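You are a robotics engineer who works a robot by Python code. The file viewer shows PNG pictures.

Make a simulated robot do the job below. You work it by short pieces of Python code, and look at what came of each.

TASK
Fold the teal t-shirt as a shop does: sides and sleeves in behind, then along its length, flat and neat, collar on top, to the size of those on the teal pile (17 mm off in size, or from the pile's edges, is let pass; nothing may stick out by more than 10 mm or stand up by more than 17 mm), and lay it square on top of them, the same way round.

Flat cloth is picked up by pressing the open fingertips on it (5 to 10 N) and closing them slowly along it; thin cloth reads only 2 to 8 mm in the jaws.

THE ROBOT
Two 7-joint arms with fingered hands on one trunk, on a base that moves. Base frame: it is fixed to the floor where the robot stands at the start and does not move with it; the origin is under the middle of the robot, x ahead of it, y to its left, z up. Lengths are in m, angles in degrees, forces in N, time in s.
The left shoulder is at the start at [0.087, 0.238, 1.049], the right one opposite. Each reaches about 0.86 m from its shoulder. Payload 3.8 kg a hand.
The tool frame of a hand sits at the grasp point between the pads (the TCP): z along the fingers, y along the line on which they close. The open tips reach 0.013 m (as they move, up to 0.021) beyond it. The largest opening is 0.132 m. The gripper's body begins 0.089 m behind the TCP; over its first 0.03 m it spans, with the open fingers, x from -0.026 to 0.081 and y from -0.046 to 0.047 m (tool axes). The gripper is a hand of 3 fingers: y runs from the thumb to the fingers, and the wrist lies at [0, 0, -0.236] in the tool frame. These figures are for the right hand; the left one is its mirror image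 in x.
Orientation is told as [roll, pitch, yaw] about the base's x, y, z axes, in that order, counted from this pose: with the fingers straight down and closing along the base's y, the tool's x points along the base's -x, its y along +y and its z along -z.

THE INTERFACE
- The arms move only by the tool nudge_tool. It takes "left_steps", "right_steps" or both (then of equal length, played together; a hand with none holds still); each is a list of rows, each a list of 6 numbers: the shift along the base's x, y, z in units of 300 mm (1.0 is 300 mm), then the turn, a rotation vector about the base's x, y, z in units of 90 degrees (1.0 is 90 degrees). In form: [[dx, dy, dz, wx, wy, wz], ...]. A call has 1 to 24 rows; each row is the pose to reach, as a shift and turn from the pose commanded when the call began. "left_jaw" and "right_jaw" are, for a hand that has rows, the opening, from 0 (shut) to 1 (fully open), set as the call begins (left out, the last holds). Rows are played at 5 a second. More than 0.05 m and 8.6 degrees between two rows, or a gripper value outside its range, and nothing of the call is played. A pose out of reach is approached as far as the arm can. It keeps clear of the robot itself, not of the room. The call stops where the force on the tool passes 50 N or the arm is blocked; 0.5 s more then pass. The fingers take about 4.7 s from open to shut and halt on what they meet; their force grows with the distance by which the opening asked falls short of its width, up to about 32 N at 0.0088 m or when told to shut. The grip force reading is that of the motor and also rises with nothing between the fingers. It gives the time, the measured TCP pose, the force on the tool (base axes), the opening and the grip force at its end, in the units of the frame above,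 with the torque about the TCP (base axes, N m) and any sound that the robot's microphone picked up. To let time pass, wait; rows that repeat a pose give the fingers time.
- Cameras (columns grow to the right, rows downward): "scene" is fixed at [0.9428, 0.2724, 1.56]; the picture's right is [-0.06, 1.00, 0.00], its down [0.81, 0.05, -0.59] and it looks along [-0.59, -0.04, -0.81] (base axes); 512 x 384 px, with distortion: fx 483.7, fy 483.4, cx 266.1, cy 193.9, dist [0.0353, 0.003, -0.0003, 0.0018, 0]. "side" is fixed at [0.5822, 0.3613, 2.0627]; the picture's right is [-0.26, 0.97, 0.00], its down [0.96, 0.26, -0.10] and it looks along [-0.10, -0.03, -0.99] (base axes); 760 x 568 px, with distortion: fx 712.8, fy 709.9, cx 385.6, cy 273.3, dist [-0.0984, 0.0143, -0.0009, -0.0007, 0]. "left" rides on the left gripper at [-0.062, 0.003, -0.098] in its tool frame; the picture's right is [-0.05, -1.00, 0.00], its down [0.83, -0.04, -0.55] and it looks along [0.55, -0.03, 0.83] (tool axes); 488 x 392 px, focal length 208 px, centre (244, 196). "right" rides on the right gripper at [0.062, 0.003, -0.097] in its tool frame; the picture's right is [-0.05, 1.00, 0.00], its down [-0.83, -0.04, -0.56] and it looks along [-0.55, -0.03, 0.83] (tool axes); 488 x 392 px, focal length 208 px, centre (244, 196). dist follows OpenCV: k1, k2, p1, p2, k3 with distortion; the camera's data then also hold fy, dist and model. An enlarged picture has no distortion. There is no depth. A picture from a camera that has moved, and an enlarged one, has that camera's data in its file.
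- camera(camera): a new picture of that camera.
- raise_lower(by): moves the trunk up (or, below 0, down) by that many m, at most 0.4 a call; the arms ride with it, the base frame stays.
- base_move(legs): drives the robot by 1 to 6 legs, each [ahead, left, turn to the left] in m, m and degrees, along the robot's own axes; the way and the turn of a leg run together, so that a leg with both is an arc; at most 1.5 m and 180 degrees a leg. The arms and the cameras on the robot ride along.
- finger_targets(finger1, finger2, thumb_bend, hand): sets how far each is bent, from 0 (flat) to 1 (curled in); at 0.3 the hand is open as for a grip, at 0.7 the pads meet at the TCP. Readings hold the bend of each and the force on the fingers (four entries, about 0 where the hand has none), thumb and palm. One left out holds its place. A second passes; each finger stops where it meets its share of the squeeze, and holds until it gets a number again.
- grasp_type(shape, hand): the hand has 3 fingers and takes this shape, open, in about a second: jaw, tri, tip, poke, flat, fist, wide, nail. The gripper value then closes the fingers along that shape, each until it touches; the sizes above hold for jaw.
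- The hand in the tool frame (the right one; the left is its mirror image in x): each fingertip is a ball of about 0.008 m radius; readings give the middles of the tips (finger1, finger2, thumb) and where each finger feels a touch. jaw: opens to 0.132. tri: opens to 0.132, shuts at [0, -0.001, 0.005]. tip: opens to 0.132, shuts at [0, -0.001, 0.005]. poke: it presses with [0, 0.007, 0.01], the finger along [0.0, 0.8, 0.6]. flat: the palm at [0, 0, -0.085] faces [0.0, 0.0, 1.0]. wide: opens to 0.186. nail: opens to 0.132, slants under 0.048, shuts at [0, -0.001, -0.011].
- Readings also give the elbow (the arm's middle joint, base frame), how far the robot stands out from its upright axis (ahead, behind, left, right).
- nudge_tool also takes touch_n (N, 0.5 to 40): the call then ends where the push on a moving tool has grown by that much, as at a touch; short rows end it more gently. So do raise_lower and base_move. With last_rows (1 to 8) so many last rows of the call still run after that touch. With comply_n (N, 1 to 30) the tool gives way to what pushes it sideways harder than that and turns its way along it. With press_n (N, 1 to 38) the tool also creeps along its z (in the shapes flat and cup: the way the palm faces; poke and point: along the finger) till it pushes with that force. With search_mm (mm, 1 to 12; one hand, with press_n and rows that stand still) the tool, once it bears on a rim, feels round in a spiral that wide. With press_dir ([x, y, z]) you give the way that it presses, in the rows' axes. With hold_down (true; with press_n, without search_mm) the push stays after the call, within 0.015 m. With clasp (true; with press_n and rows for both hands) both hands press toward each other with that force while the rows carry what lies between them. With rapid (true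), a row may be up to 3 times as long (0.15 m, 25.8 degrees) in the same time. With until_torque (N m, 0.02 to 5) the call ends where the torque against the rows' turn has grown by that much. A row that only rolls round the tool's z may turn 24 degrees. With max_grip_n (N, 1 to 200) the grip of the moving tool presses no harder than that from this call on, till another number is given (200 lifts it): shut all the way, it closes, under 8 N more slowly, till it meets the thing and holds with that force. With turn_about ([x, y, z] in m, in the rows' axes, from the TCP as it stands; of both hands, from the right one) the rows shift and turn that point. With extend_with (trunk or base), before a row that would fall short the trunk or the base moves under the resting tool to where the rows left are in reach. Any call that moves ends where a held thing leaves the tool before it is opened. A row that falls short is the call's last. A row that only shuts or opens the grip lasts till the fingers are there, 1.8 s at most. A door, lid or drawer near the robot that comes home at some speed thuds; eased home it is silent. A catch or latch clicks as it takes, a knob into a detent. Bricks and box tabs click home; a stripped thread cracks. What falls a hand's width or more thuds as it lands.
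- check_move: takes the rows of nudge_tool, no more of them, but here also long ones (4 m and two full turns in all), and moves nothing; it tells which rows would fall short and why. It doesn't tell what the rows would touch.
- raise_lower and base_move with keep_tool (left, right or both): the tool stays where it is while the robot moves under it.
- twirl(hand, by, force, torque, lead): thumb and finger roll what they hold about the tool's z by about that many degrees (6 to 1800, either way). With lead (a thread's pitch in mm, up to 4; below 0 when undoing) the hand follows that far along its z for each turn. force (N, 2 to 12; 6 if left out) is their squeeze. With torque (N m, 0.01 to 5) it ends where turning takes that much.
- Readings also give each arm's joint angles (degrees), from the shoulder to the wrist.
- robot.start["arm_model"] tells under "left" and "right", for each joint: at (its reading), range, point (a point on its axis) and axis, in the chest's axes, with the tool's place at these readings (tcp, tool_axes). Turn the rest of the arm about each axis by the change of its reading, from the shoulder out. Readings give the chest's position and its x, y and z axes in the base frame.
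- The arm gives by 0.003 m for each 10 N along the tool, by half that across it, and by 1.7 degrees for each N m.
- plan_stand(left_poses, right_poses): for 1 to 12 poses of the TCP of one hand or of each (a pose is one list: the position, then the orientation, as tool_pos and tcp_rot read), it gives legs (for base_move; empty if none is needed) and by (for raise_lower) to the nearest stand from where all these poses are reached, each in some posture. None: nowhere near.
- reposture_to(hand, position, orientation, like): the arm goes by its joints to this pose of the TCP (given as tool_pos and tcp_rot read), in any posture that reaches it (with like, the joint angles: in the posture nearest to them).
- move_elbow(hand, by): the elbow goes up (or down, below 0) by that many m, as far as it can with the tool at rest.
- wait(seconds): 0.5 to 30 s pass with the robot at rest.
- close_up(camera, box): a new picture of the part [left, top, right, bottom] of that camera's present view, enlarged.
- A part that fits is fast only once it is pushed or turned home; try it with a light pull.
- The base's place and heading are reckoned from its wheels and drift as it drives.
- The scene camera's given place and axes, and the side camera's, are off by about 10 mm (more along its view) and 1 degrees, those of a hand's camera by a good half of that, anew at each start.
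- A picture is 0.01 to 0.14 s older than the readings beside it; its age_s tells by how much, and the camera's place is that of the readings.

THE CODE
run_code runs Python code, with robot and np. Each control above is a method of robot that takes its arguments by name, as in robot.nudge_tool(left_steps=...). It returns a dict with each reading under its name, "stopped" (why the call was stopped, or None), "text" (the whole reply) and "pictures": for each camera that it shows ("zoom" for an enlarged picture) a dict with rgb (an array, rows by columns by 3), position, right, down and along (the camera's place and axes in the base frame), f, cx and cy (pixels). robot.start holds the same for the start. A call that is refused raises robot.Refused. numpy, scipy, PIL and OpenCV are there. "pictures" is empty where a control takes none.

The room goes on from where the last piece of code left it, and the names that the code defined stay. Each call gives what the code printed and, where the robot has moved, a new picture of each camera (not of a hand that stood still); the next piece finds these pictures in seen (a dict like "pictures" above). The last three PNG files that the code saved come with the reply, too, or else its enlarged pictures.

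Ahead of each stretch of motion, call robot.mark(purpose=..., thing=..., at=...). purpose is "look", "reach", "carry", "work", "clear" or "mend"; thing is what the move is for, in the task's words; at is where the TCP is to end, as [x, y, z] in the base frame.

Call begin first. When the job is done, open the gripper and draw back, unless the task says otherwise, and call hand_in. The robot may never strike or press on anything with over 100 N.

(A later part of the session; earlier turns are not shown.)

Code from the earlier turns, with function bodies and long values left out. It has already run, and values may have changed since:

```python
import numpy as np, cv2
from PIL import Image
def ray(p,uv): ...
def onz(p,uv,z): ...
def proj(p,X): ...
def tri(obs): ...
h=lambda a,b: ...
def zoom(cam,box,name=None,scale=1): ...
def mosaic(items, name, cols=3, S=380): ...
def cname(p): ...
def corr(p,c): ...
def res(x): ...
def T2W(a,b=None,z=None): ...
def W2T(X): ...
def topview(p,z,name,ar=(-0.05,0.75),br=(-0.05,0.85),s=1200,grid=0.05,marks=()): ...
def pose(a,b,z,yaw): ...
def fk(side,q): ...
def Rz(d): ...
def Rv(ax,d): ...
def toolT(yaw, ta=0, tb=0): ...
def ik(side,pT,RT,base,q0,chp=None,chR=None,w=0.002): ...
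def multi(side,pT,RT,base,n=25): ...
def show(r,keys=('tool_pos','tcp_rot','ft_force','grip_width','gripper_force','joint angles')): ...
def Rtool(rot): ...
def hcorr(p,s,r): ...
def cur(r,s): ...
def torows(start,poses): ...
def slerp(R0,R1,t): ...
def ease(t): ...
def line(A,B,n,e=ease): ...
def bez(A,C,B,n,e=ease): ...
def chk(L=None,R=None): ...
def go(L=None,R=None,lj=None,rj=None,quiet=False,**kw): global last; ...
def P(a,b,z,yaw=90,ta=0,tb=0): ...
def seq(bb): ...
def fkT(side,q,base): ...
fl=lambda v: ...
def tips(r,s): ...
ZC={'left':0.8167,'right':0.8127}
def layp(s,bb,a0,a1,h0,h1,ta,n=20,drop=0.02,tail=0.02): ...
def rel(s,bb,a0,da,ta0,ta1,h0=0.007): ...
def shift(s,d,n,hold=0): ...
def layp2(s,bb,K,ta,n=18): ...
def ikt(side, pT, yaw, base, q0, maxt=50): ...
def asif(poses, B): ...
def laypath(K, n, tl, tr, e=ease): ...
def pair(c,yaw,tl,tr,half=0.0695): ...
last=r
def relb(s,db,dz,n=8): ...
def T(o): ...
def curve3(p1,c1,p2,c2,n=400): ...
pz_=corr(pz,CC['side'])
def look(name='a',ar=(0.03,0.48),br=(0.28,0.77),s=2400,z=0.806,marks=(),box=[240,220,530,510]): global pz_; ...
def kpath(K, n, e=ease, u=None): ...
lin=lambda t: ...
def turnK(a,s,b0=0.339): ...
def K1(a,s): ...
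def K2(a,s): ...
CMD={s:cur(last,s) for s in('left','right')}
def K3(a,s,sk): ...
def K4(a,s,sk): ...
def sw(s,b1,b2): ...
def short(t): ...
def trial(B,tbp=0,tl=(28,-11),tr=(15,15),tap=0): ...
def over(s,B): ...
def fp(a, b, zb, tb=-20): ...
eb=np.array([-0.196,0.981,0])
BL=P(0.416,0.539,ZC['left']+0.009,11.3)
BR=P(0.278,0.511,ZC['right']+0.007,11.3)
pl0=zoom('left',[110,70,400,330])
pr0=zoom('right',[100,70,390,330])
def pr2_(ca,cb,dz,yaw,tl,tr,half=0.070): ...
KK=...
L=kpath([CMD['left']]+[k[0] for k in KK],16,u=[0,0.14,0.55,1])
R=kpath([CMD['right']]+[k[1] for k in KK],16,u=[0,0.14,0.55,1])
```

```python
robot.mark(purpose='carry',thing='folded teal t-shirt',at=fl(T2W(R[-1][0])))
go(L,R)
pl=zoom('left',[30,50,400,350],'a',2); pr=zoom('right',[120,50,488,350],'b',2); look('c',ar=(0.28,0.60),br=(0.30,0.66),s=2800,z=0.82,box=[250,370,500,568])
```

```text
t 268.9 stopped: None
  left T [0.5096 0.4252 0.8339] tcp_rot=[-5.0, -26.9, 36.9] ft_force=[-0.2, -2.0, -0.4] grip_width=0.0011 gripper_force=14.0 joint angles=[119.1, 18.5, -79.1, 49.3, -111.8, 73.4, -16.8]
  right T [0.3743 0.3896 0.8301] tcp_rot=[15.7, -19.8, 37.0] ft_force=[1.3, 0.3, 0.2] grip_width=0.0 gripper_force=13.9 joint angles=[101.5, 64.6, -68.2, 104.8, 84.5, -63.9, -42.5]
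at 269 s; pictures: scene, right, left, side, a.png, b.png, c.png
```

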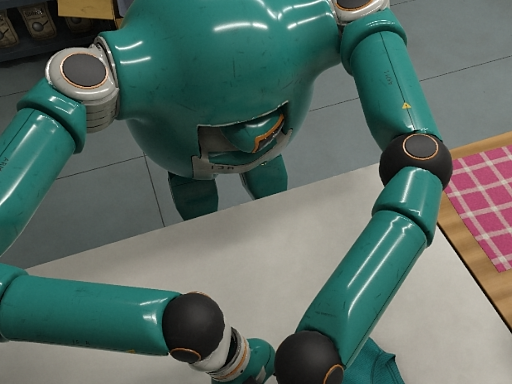

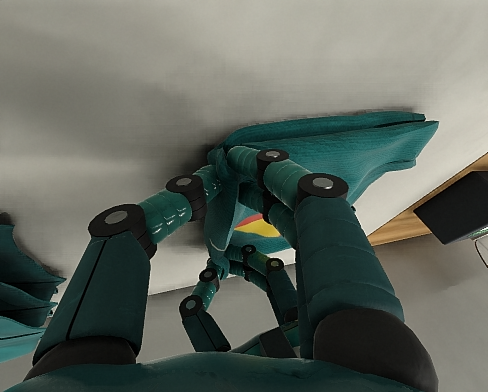

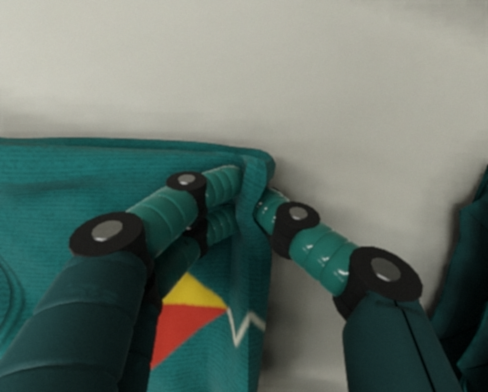

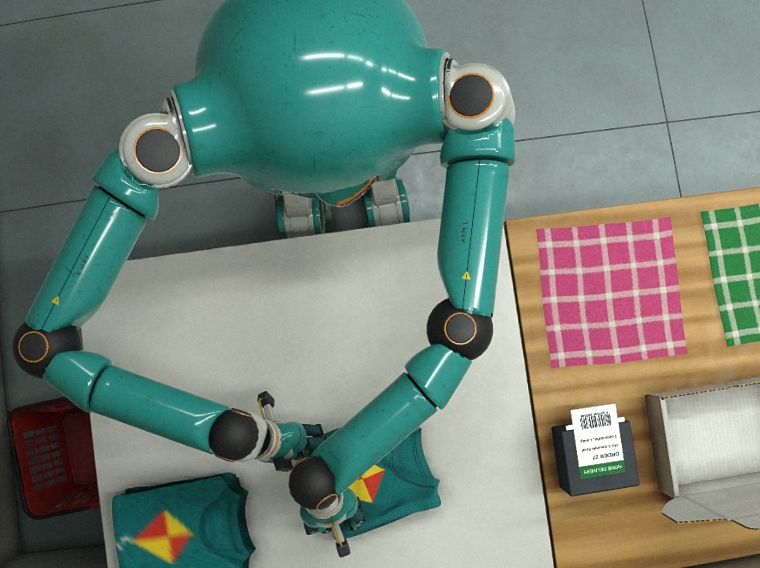

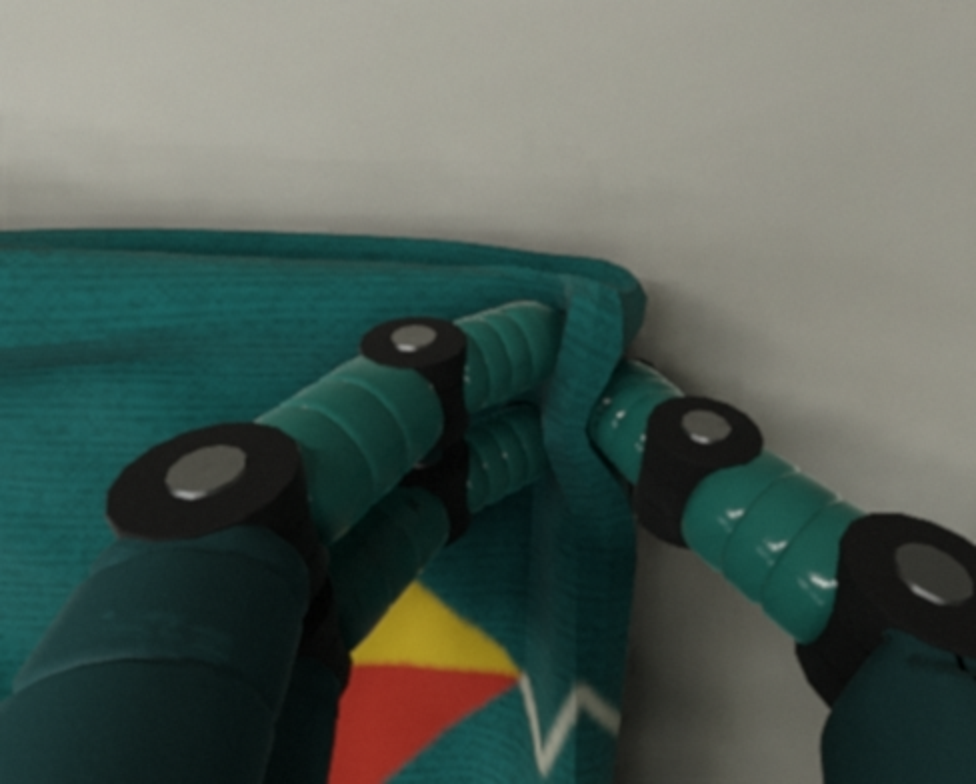

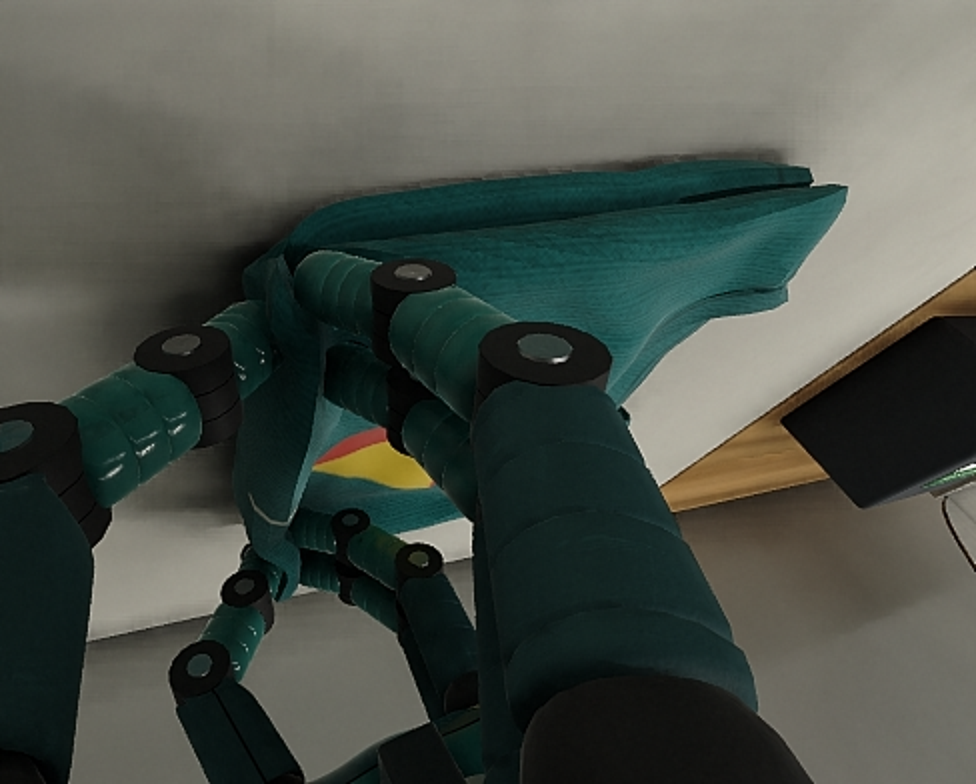

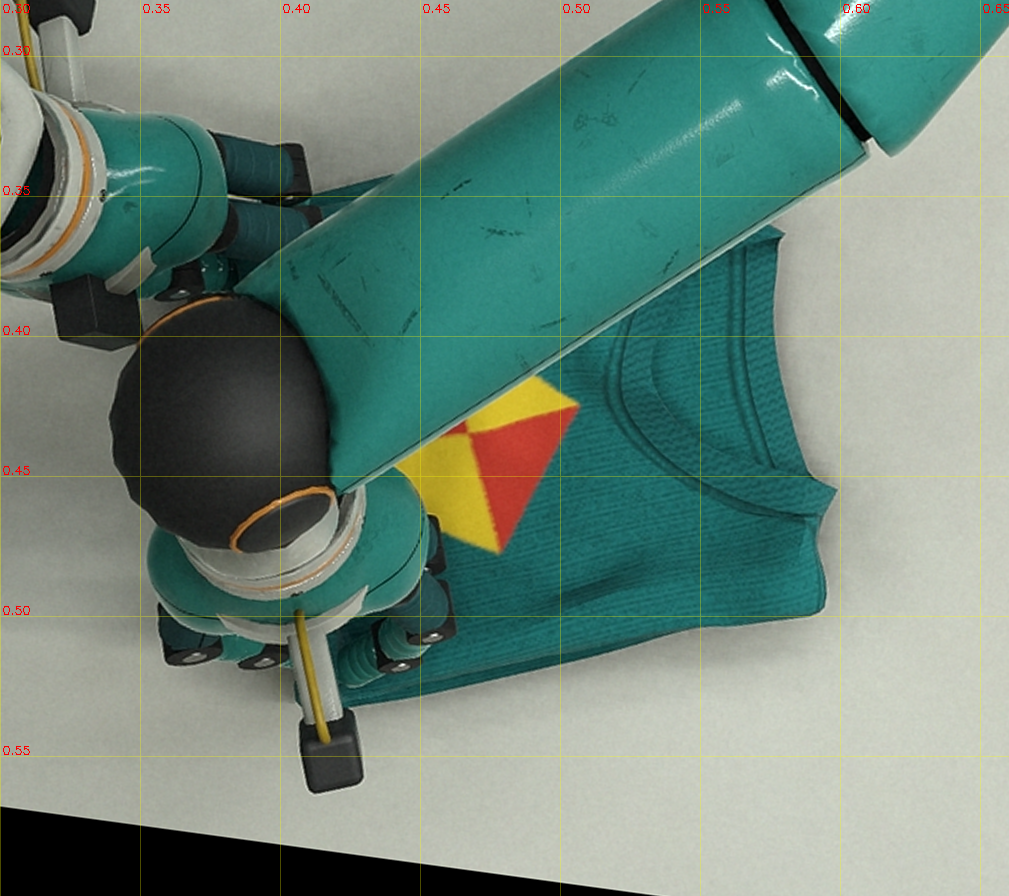

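```python
robot.mark(purpose='carry',thing='folded teal t-shirt',at=fl(last['right_tool_pos']))
r=robot.base_move(legs=[[0.031,-0.255,-10.1]],keep_tool='both'); last=r
show(r); print(r['text'][:700])
CMD={s:cur(last,s) for s in('left','right')}
```

```text
t 274.5 stopped: None
  left T [0.5094 0.4219 0.8339] tcp_rot=[-4.7, -27.0, 36.4] ft_force=[-0.6, -2.7, -0.1] grip_width=0.0011 gripper_force=13.9 joint angles=[104.5, 76.7, -77.3, 95.9, -109.8, 67.8, -17.6]
  right T [0.3738 0.3875 0.8298] tcp_rot=[15.4, -20.0, 36.5] ft_force=[1.6, -0.1, 0.2] grip_width=0.0 gripper_force=14.1 joint angles=[118.1, 8.9, -72.7, 62.8, 78.3, -66.6, -36.6]
time_s: 274.5
left_tool_pos: [0.8992, 0.3568, 0.8339]
left_tcp_rot: [-4.7, -27.0, 36.4]
left_ft_force: [-0.6, -2.7, -0.1]
left_ft_torque: [0.31, 0.07, 0.15]
left_grip_width: 0.0011
left_gripper_force: 13.9
left_shape: jaw
left_bend: [0.7, 0.7, 0.68]
left_finger forces: [0.0, 0.0, 0.0, 0.0, 0.0, 0.0]
left_fingertips: [[-0.0116, 0.0072, 0.0053], [0.0117, 0.007, 0.0046], [0.0, -0.012, 0.0034]]
left_joint angles: [104.5, 76.7, -77.3, 95.9, -109.8, 67.8, -17.6]
left_elbow: [0.5329, 0.4341, 1.085]
right_tool_pos: [0.7877, 0.2724, 0.8298]
right_tcp_rot: [15.4, -20.0, 36.5]
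right_ft_force: [1.6, -0.1, 0.2]
right_ft_torque: [0.07, 0.1, 0.04]
right_grip_width: 0.0
right_gripper_force: 14.1
right_shape
at 274 s; pictures: scene, side
```

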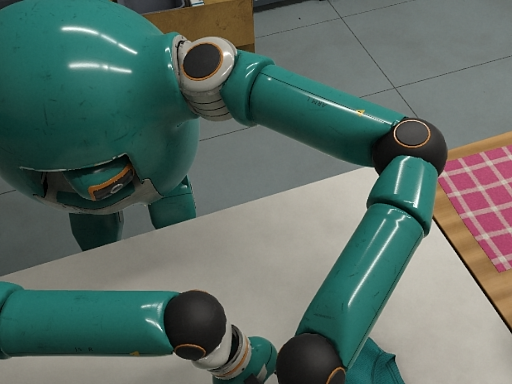

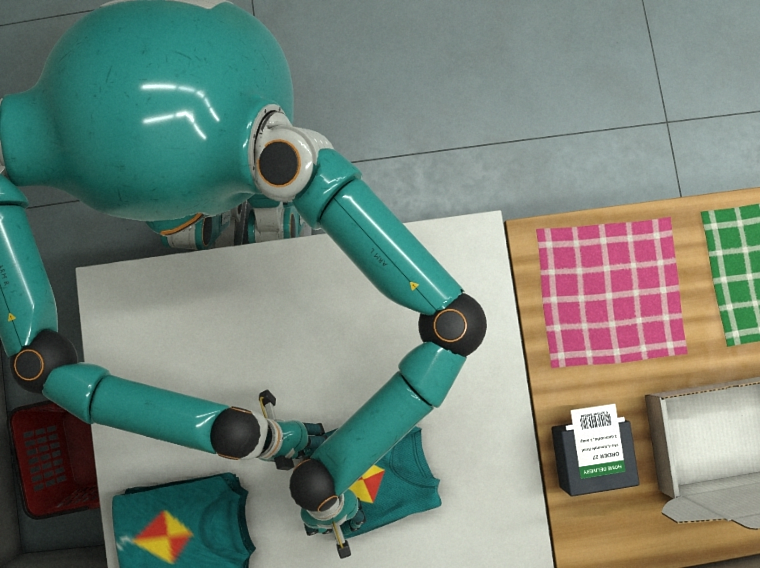

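```python
look('a',ar=(0.36,0.60),br=(0.0,0.32),s=3200,z=0.855,box=[95,440,275,568]); PILE_SIDE=pz_
pr=zoom('right',[0,170,130,392],'b',2)
KK=[pr2_(0.468,0.366,0.030,10,(27,-4),(20,16)),pr2_(0.485,0.326,0.060,5,(26,-3),(19,15)),pr2_(0.491,0.28,0.087,1,(26,-4),(17,15)),pr2_(0.490,0.20,0.094,0,(27,-6),(15,15)),pr2_(0.490,0.135,0.090,0,(28,-9),(13,16))]
uu=[0,0.17,0.35,0.53,0.79,1]
L=kpath([CMD['left']]+[k[0] for k in KK],22,u=uu); R=kpath([CMD['right']]+[k[1] for k in KK],22,u=uu)
print(short(chk(L,R)))
E=[pr2_(0.490,0.078,0.078,0,(29,-11),(12,16)),pr2_(0.490,0.03,0.078,0,(30,-20),(10,5))]
print(short(chk(L[1::2]+[k[0] for k in E],R[1::2]+[k[1] for k in E])))
```

```text
ok
ok
at 274 s; pictures: scene, side, a.png, b.png
```

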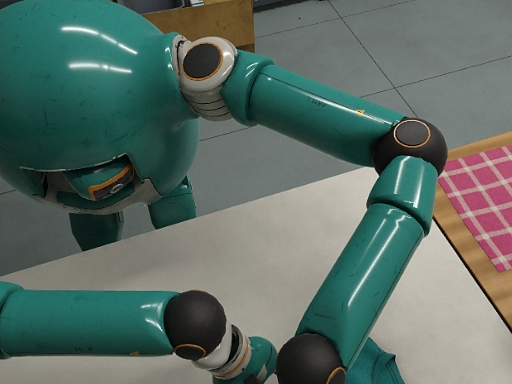

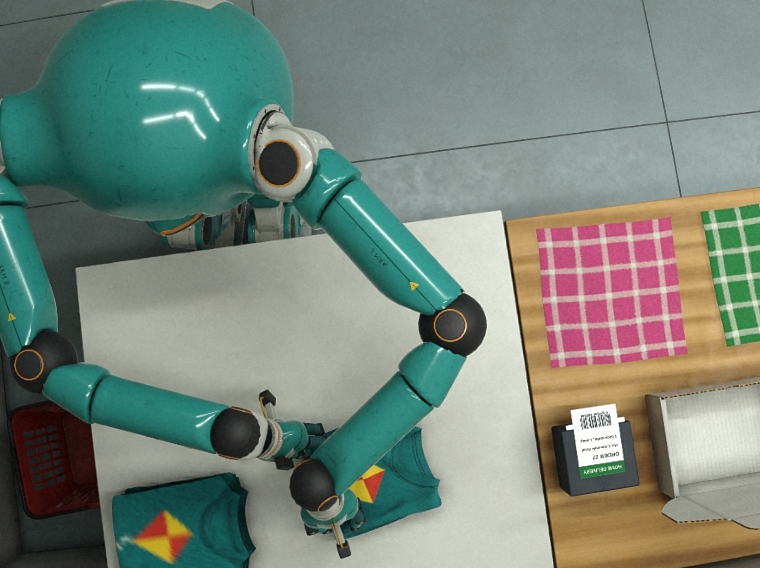

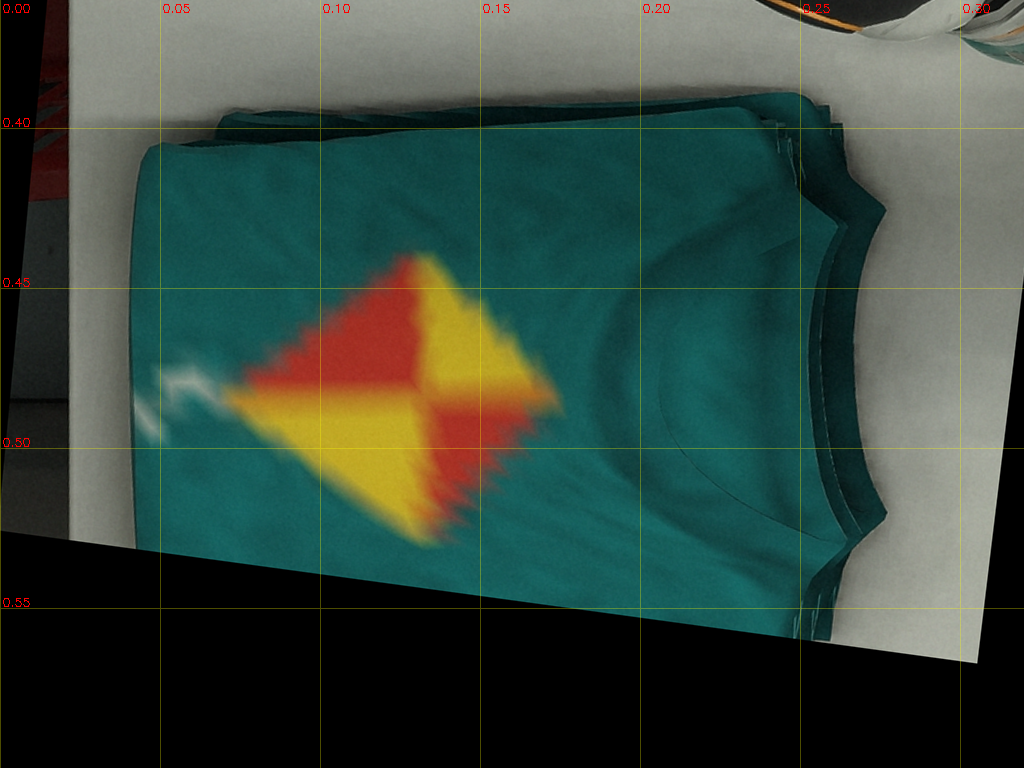

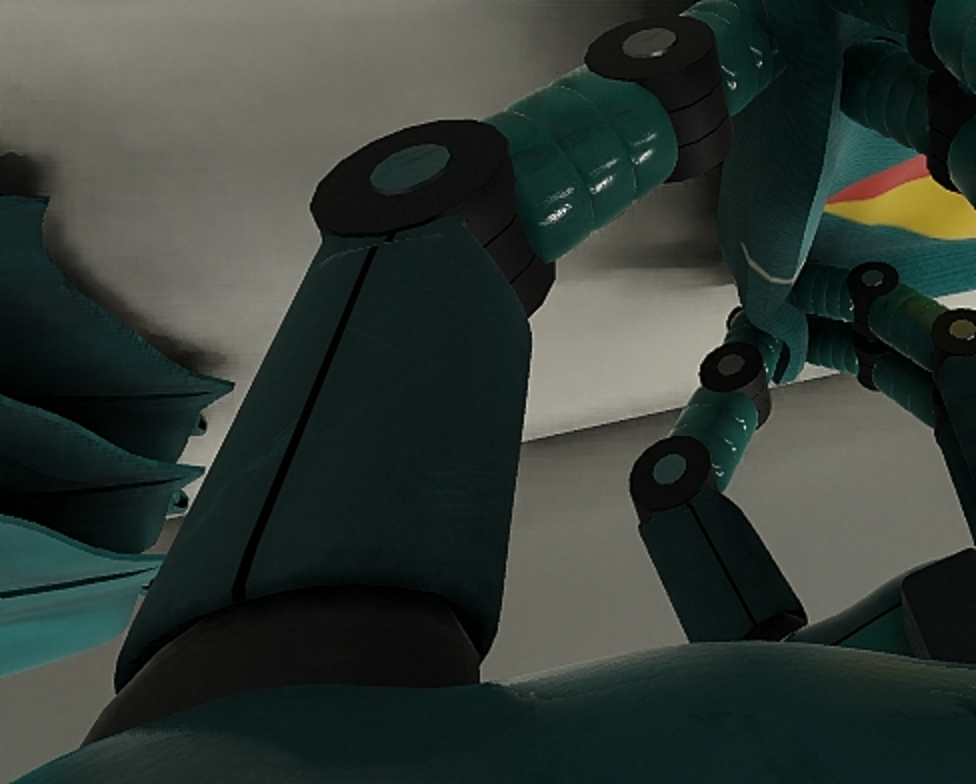

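```python
robot.mark(purpose='carry',thing='folded teal t-shirt',at=fl(T2W(R[-1][0])))
go(L,R)
pl=zoom('left',[0,30,400,370],'a',2); pr=zoom('right',[60,30,488,370],'b',2); look('c',ar=(0.34,0.60),br=(0.0,0.38),s=2700,z=0.87,box=[95,420,305,568])
```

```text
t 279.2 stopped: None
  left T [0.5597 0.1349 0.907 ] tcp_rot=[-9.0, -27.9, 23.0] ft_force=[-0.7, -1.0, -0.9] grip_width=0.0015 gripper_force=14.4 joint angles=[119.8, 35.1, -73.7, 55.2, -105.8, 71.4, -33.0]
  right T [0.4203 0.1348 0.9022] tcp_rot=[16.1, -13.0, 22.7] ft_force=[1.3, 0.0, 0.0] grip_width=0.0 gripper_force=14.3 joint angles=[114.2, 41.4, -64.2, 77.1, 89.6, -79.3, -41.2]
at 280 s; pictures: scene, right, left, side, a.png, b.png, c.png
```

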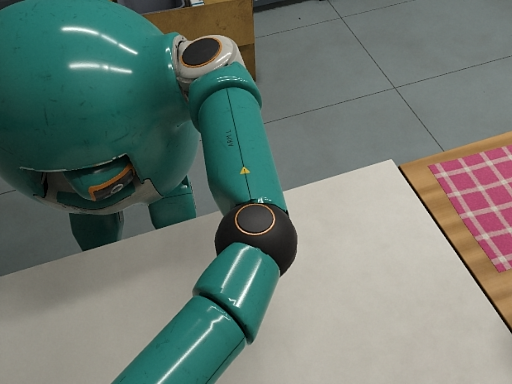

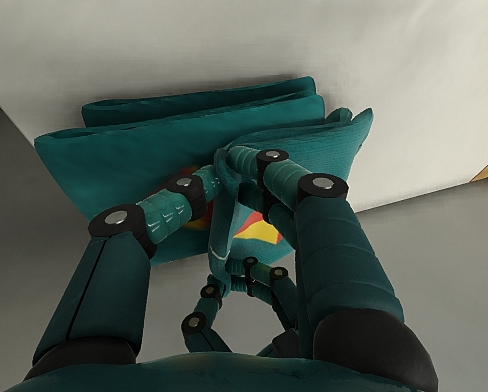

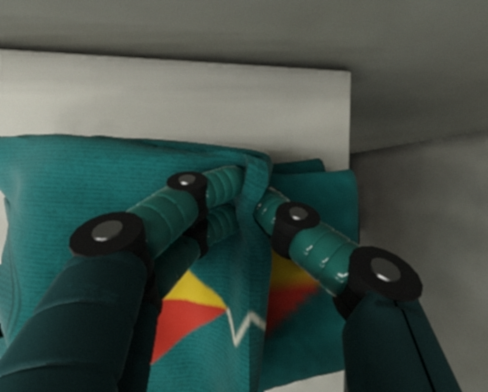

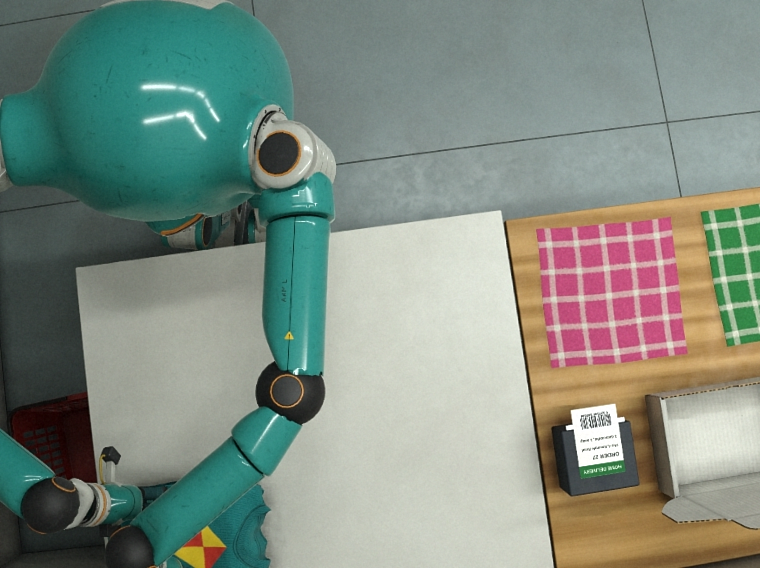

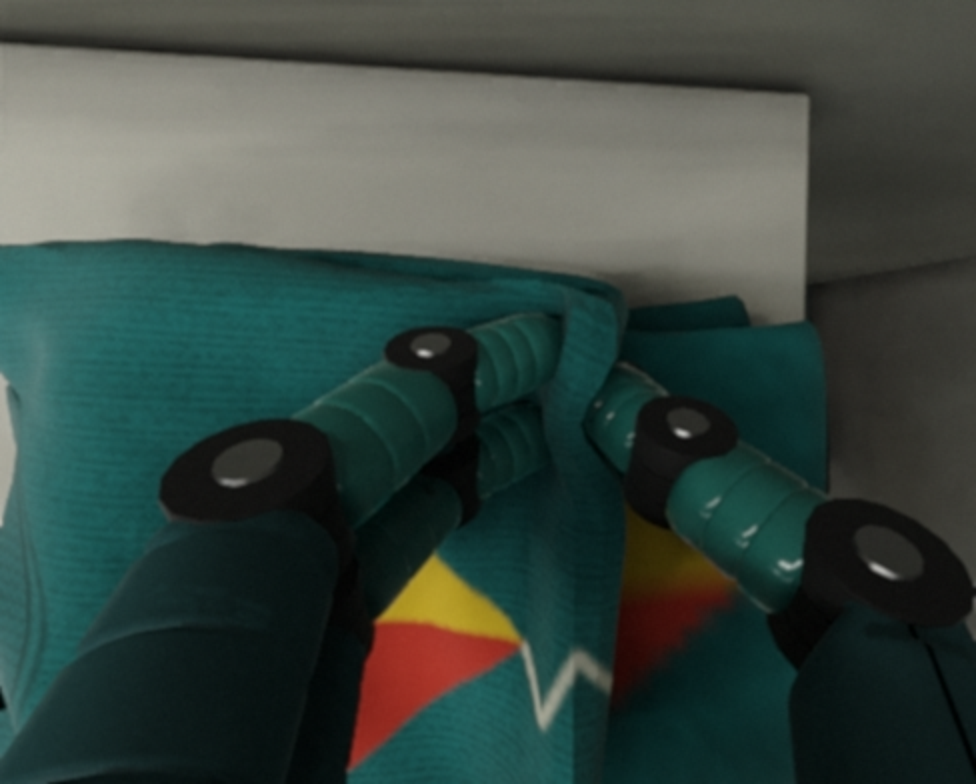

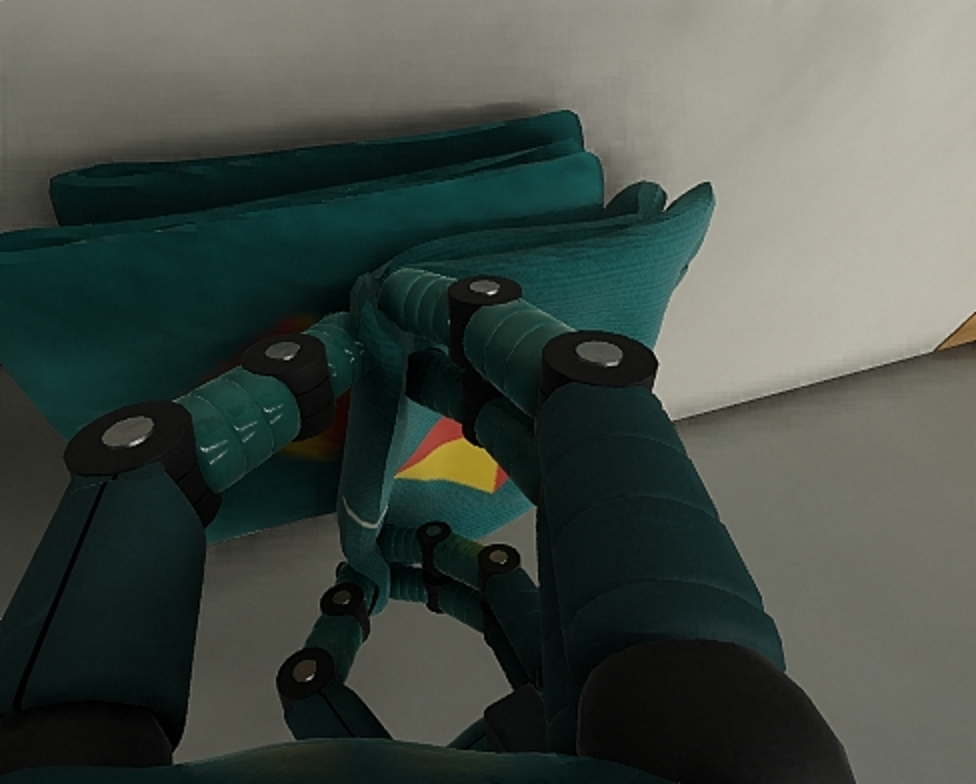

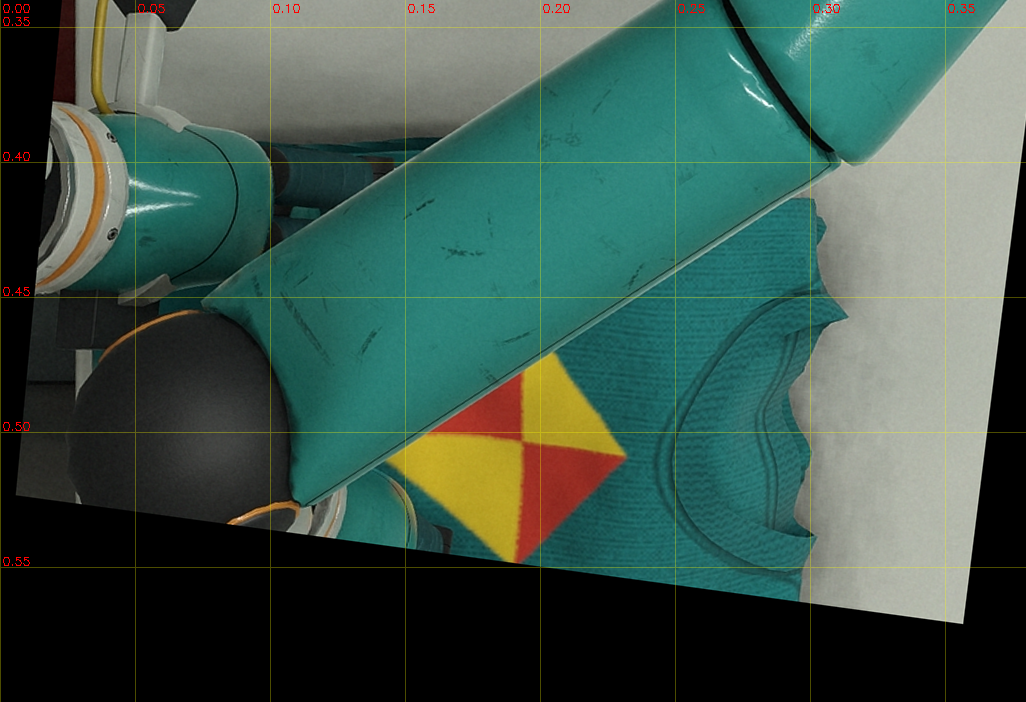

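```python
E=pr2_(0.484,0.098,0.084,6.5,(29,-10),(12,12))
L=line(CMD['left'],E[0],7); R=line(CMD['right'],E[1],7)
t=short(chk(L,R)); print(t)
if t=='ok':
    robot.mark(purpose='carry',thing='folded teal t-shirt',at=fl(T2W(R[-1][0])))
    go(L,R)
    pl=zoom('left',[0,30,400,370],'a',2); pr=zoom('right',[40,30,468,370],'b',2); look('c',ar=(0.34,0.60),br=(0.0,0.38),s=2700,z=0.875,box=[95,420,305,568])
```

```text
ok
t 281.4 stopped: None
  left T [0.5535 0.1062 0.901 ] tcp_rot=[-9.9, -28.7, 29.2] ft_force=[-0.2, -1.4, -1.0] grip_width=0.0015 gripper_force=14.3 joint angles=[121.0, 29.6, -75.2, 51.5, -108.7, 71.9, -24.6]
  right T [0.4149 0.0904 0.8969] tcp_rot=[12.2, -11.8, 29.5] ft_force=[0.7, 0.5, 0.3] grip_width=0.0 gripper_force=13.6 joint angles=[113.0, 45.1, -63.9, 77.2, 91.0, -83.0, -51.2]
at 281 s; pictures: scene, right, left, side, a.png, b.png, c.png
```

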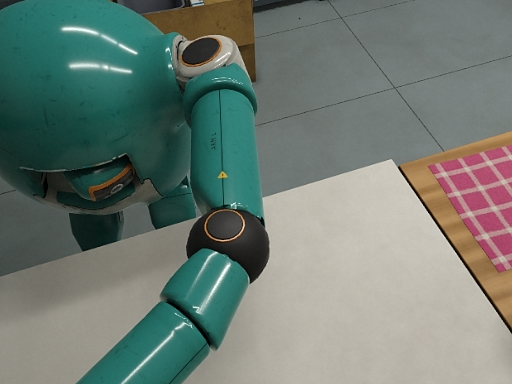

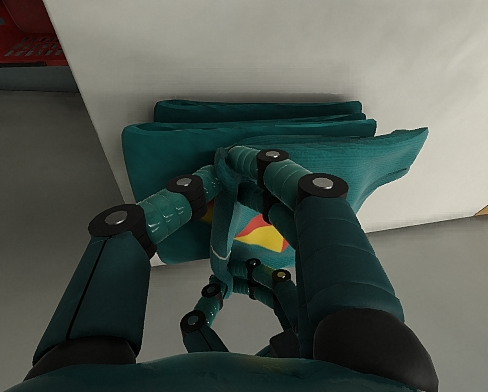

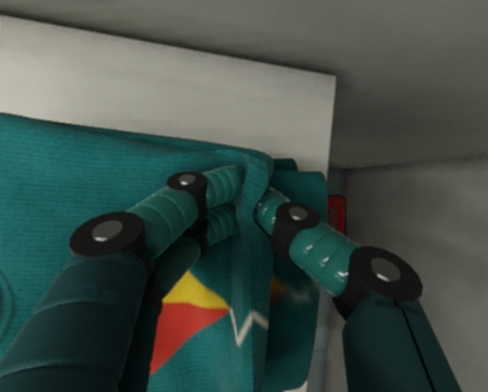

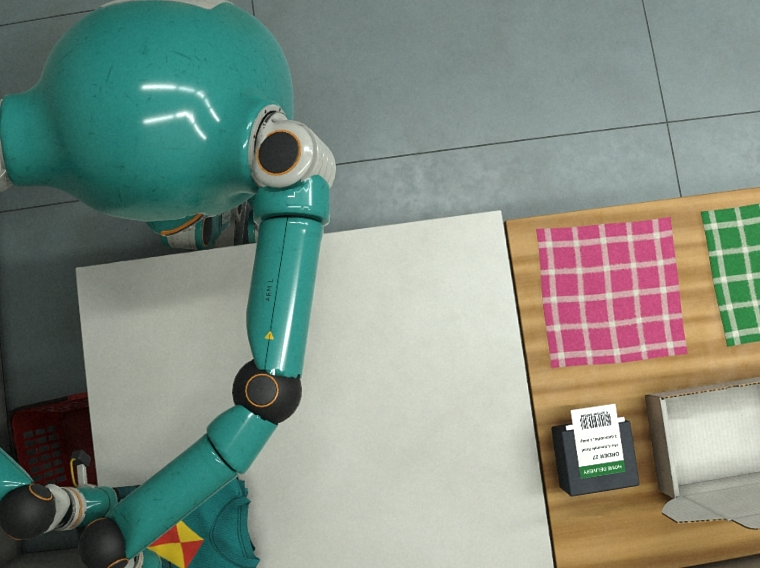

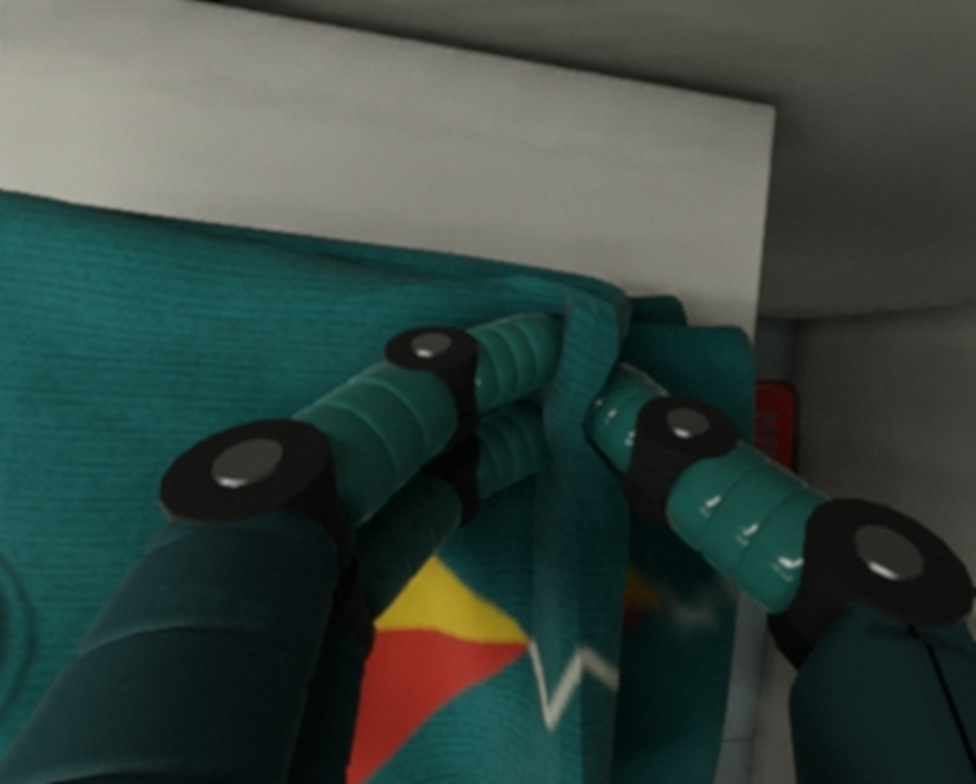

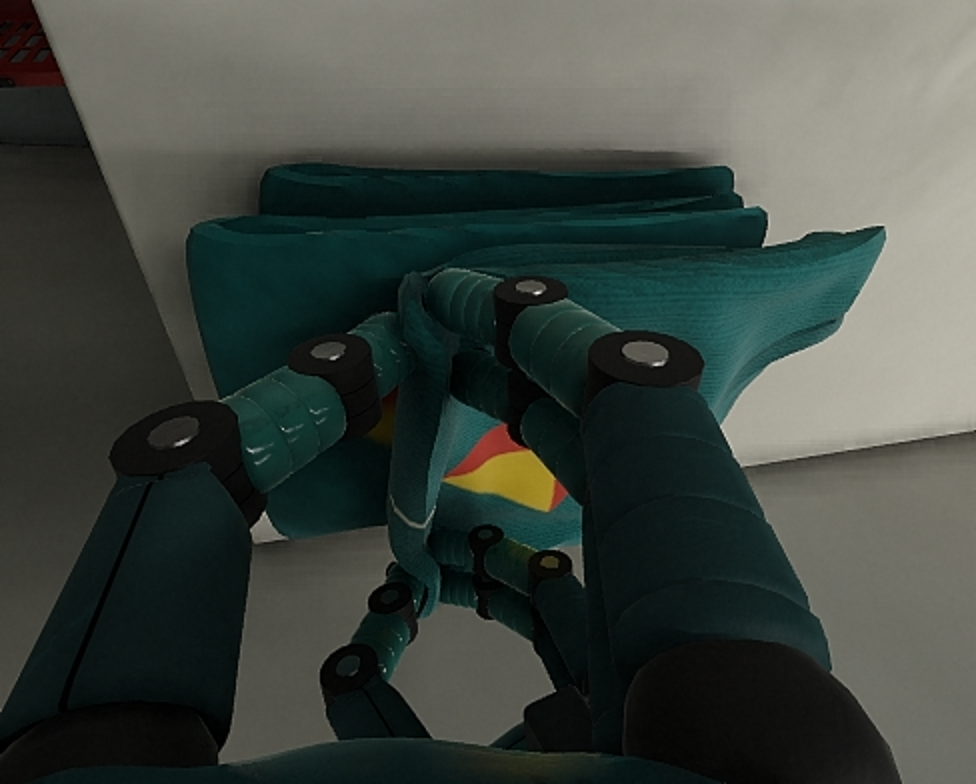

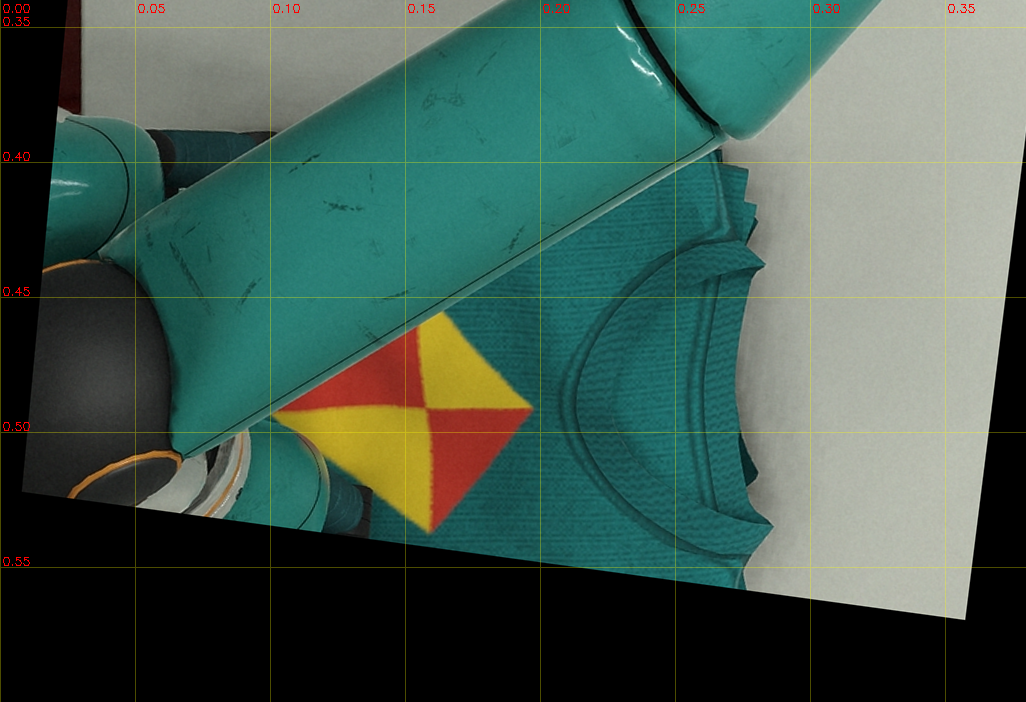

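```python
M=pr2_(0.4795,0.079,0.080,6.5,(29,-10),(12,10)); E=pr2_(0.479,0.075,0.067,6.5,(29,-10),(12,8))
L=kpath([CMD['left'],M[0],E[0]],8); R=kpath([CMD['right'],M[1],E[1]],8)
t=short(chk(L,R)); print(t)
if t=='ok':
    robot.mark(purpose='carry',thing='folded teal t-shirt',at=fl(T2W(R[-1][0])))
    go(L,R)
    pl=zoom('left',[0,30,400,370],'a',2); pr=zoom('right',[80,50,488,370],'b',2); look('c',ar=(0.34,0.60),br=(0.0,0.38),s=2700,z=0.875,box=[95,420,305,568])
```

```text
ok
t 283.9 stopped: None
  left T [0.5488 0.0838 0.8882] tcp_rot=[-9.8, -28.9, 29.1] ft_force=[-1.0, 0.4, 6.5] grip_width=0.0019 gripper_force=14.1 joint angles=[120.7, 25.1, -75.9, 46.9, -109.4, 70.6, -24.5]
  right T [0.4091 0.0676 0.8805] tcp_rot=[8.2, -12.0, 29.6] ft_force=[0.8, -0.2, 1.6] grip_width=0.0 gripper_force=14.0 joint angles=[112.1, 47.4, -66.4, 80.5, 88.6, -82.6, -49.9]
at 284 s; pictures: scene, right, left, side, a.png, b.png, c.png
```

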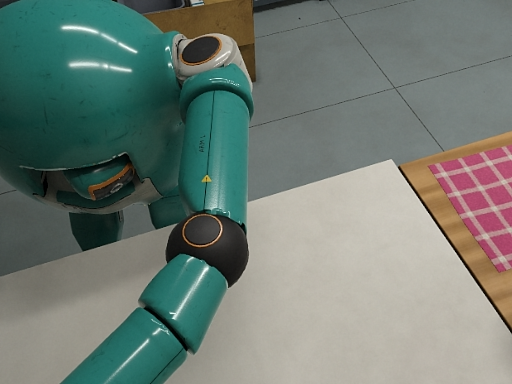

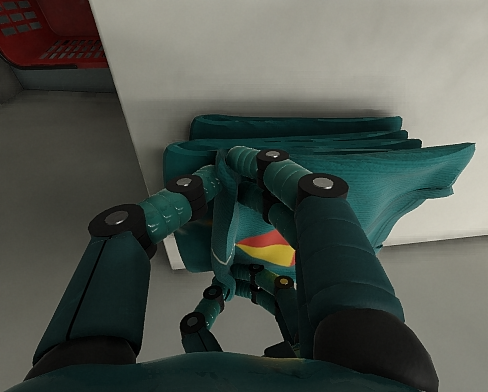

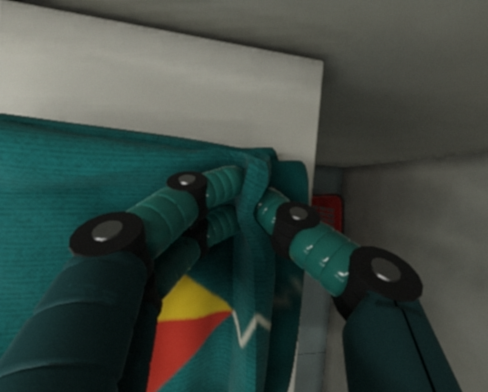

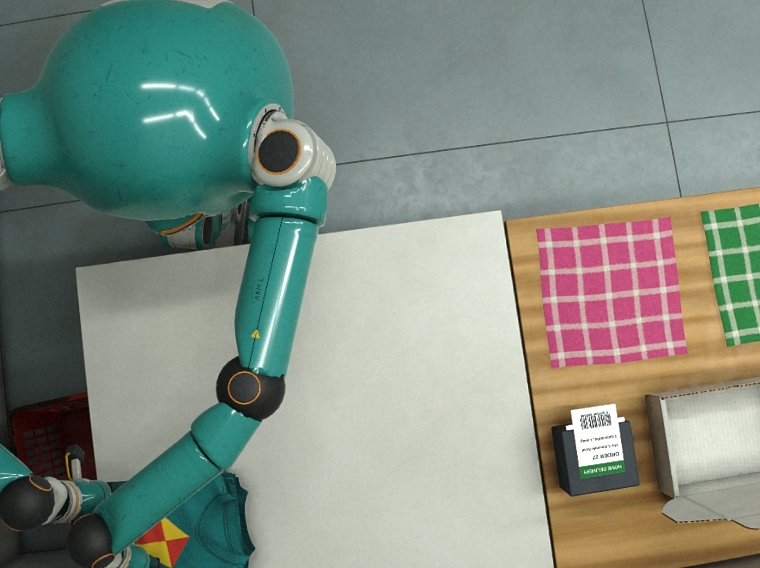

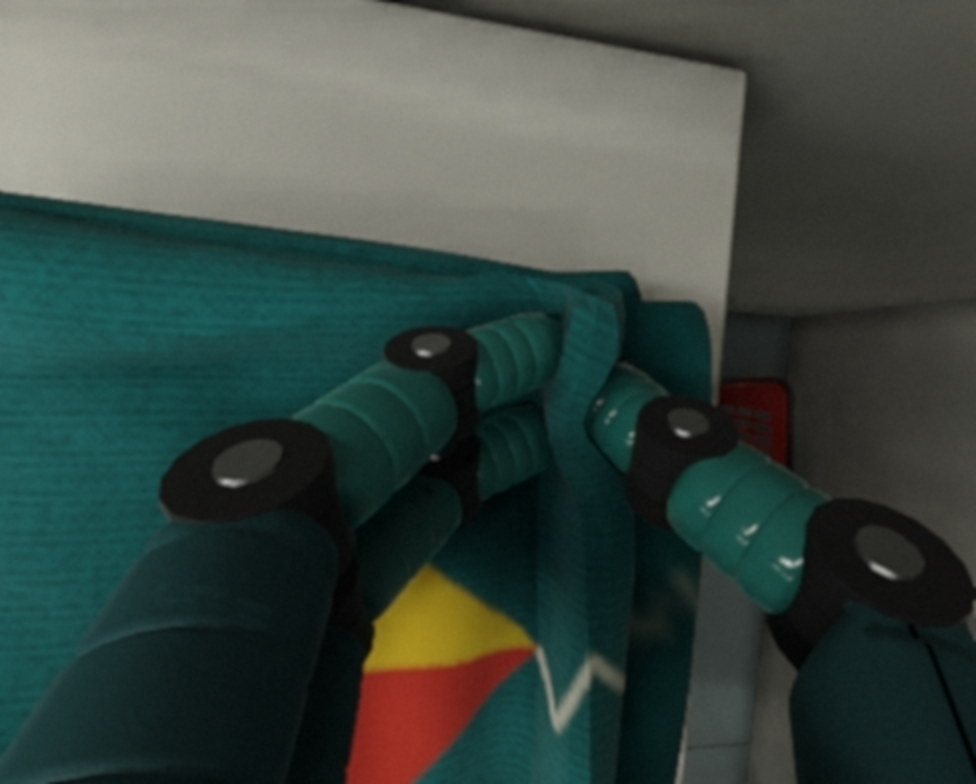

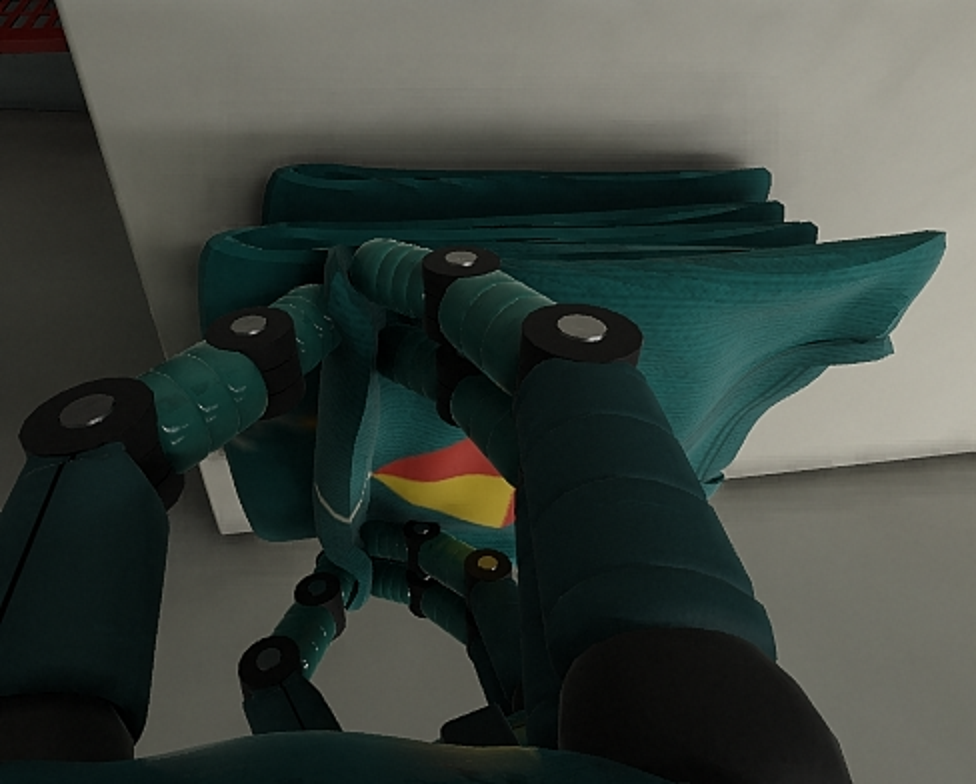

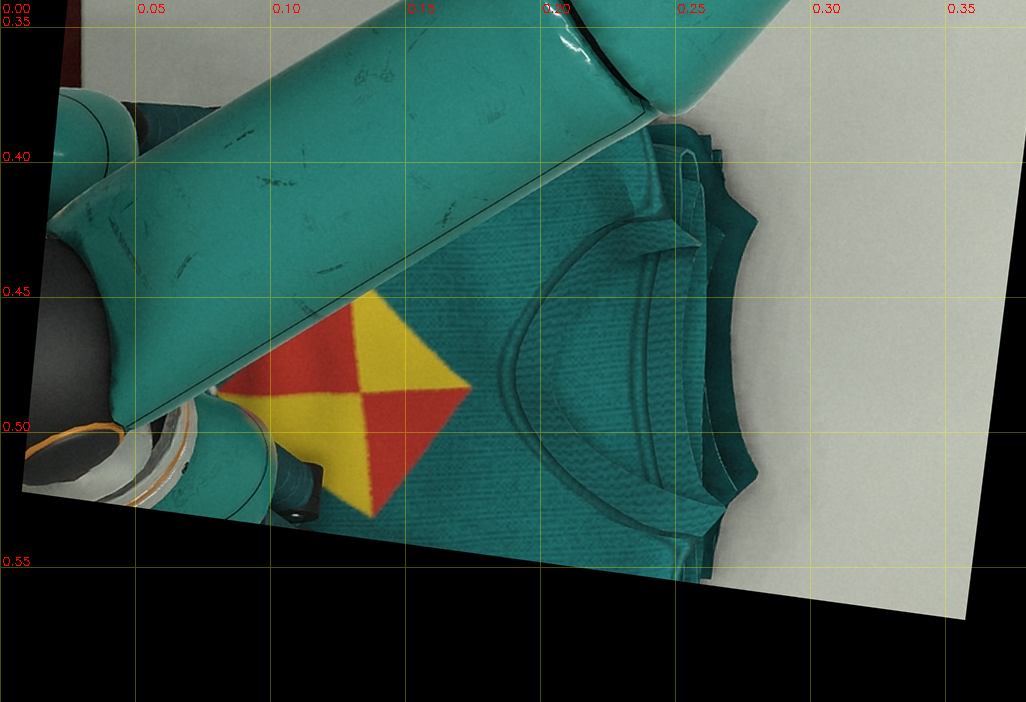

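```python
pr_=hcorr(pr,'right',last); pl_=hcorr(pl,'left',last)
for k,(u,v) in {'kite bottom':((373,475),(536,649)),'tail1':((350,522),(591,656)),'tail end':((316,485),(622,690))}.items():
    print(k,T([(pr_,h(*u)),(pl_,h(*v))]))
print('right: fold corner',W2T(onz(pr_,[h(329,258),h(316,420)],0.868)),'pile edge',W2T(onz(pr_,[h(200,265),h(225,450),h(230,229),h(815,225)],0.848)))
print('left: fold corner',W2T(onz(pl_,[h(623,300),h(634,560)],0.872)),'pile edge',W2T(onz(pl_,[h(712,345),h(695,600),h(695,303)],0.852)))
print('left: far edge',W2T(onz(pl_,[h(5,195),h(300,232),h(540,272)],0.868)))
print(W2T(tips(last,'right')),W2T(tips(last,'left')))
print('table corner',W2T(onz(pl_,[h(744,72)],0.804)))
pd=zoom('side',[200,465,280,568],'a',2)
```

```text
kite bottom (array([0.4855, 0.0777, 0.8754]), [0.0025, 0.0025])
tail1 (array([0.4923, 0.0676, 0.8892]), [0.0022, 0.0022])
tail end (array([0.4777, 0.0563, 0.8816]), [0.0024, 0.0024])
right: fold corner [[0.3964 0.0591 0.868 ]
 [0.4605 0.0551 0.868 ]] pile edge [[0.4113 0.0241 0.848 ]
 [0.5008 0.0189 0.848 ]
 [0.3998 0.0338 0.848 ]
 [0.3987 0.2271 0.848 ]]
left: fold corner [[0.5744 0.0641 0.872 ]
 [0.5067 0.0551 0.872 ]] pile edge [[0.5657 0.0285 0.852 ]
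 [0.4841 0.0259 0.852 ]
 [0.5779 0.0354 0.852 ]]
left: far edge [[0.5841 0.1981 0.868 ]
 [0.5831 0.1412 0.868 ]
 [0.5798 0.0851 0.868 ]]
[[0.3976 0.0729 0.8723]
 [0.4215 0.0779 0.8779]
 [0.4109 0.0554 0.8742]] [[0.5623 0.091  0.8873]
 [0.5407 0.0891 0.8775]
 [0.5507 0.0715 0.8871]]
table corner [[0.677  0.0014 0.804 ]]
at 284 s; pictures: a.png
```

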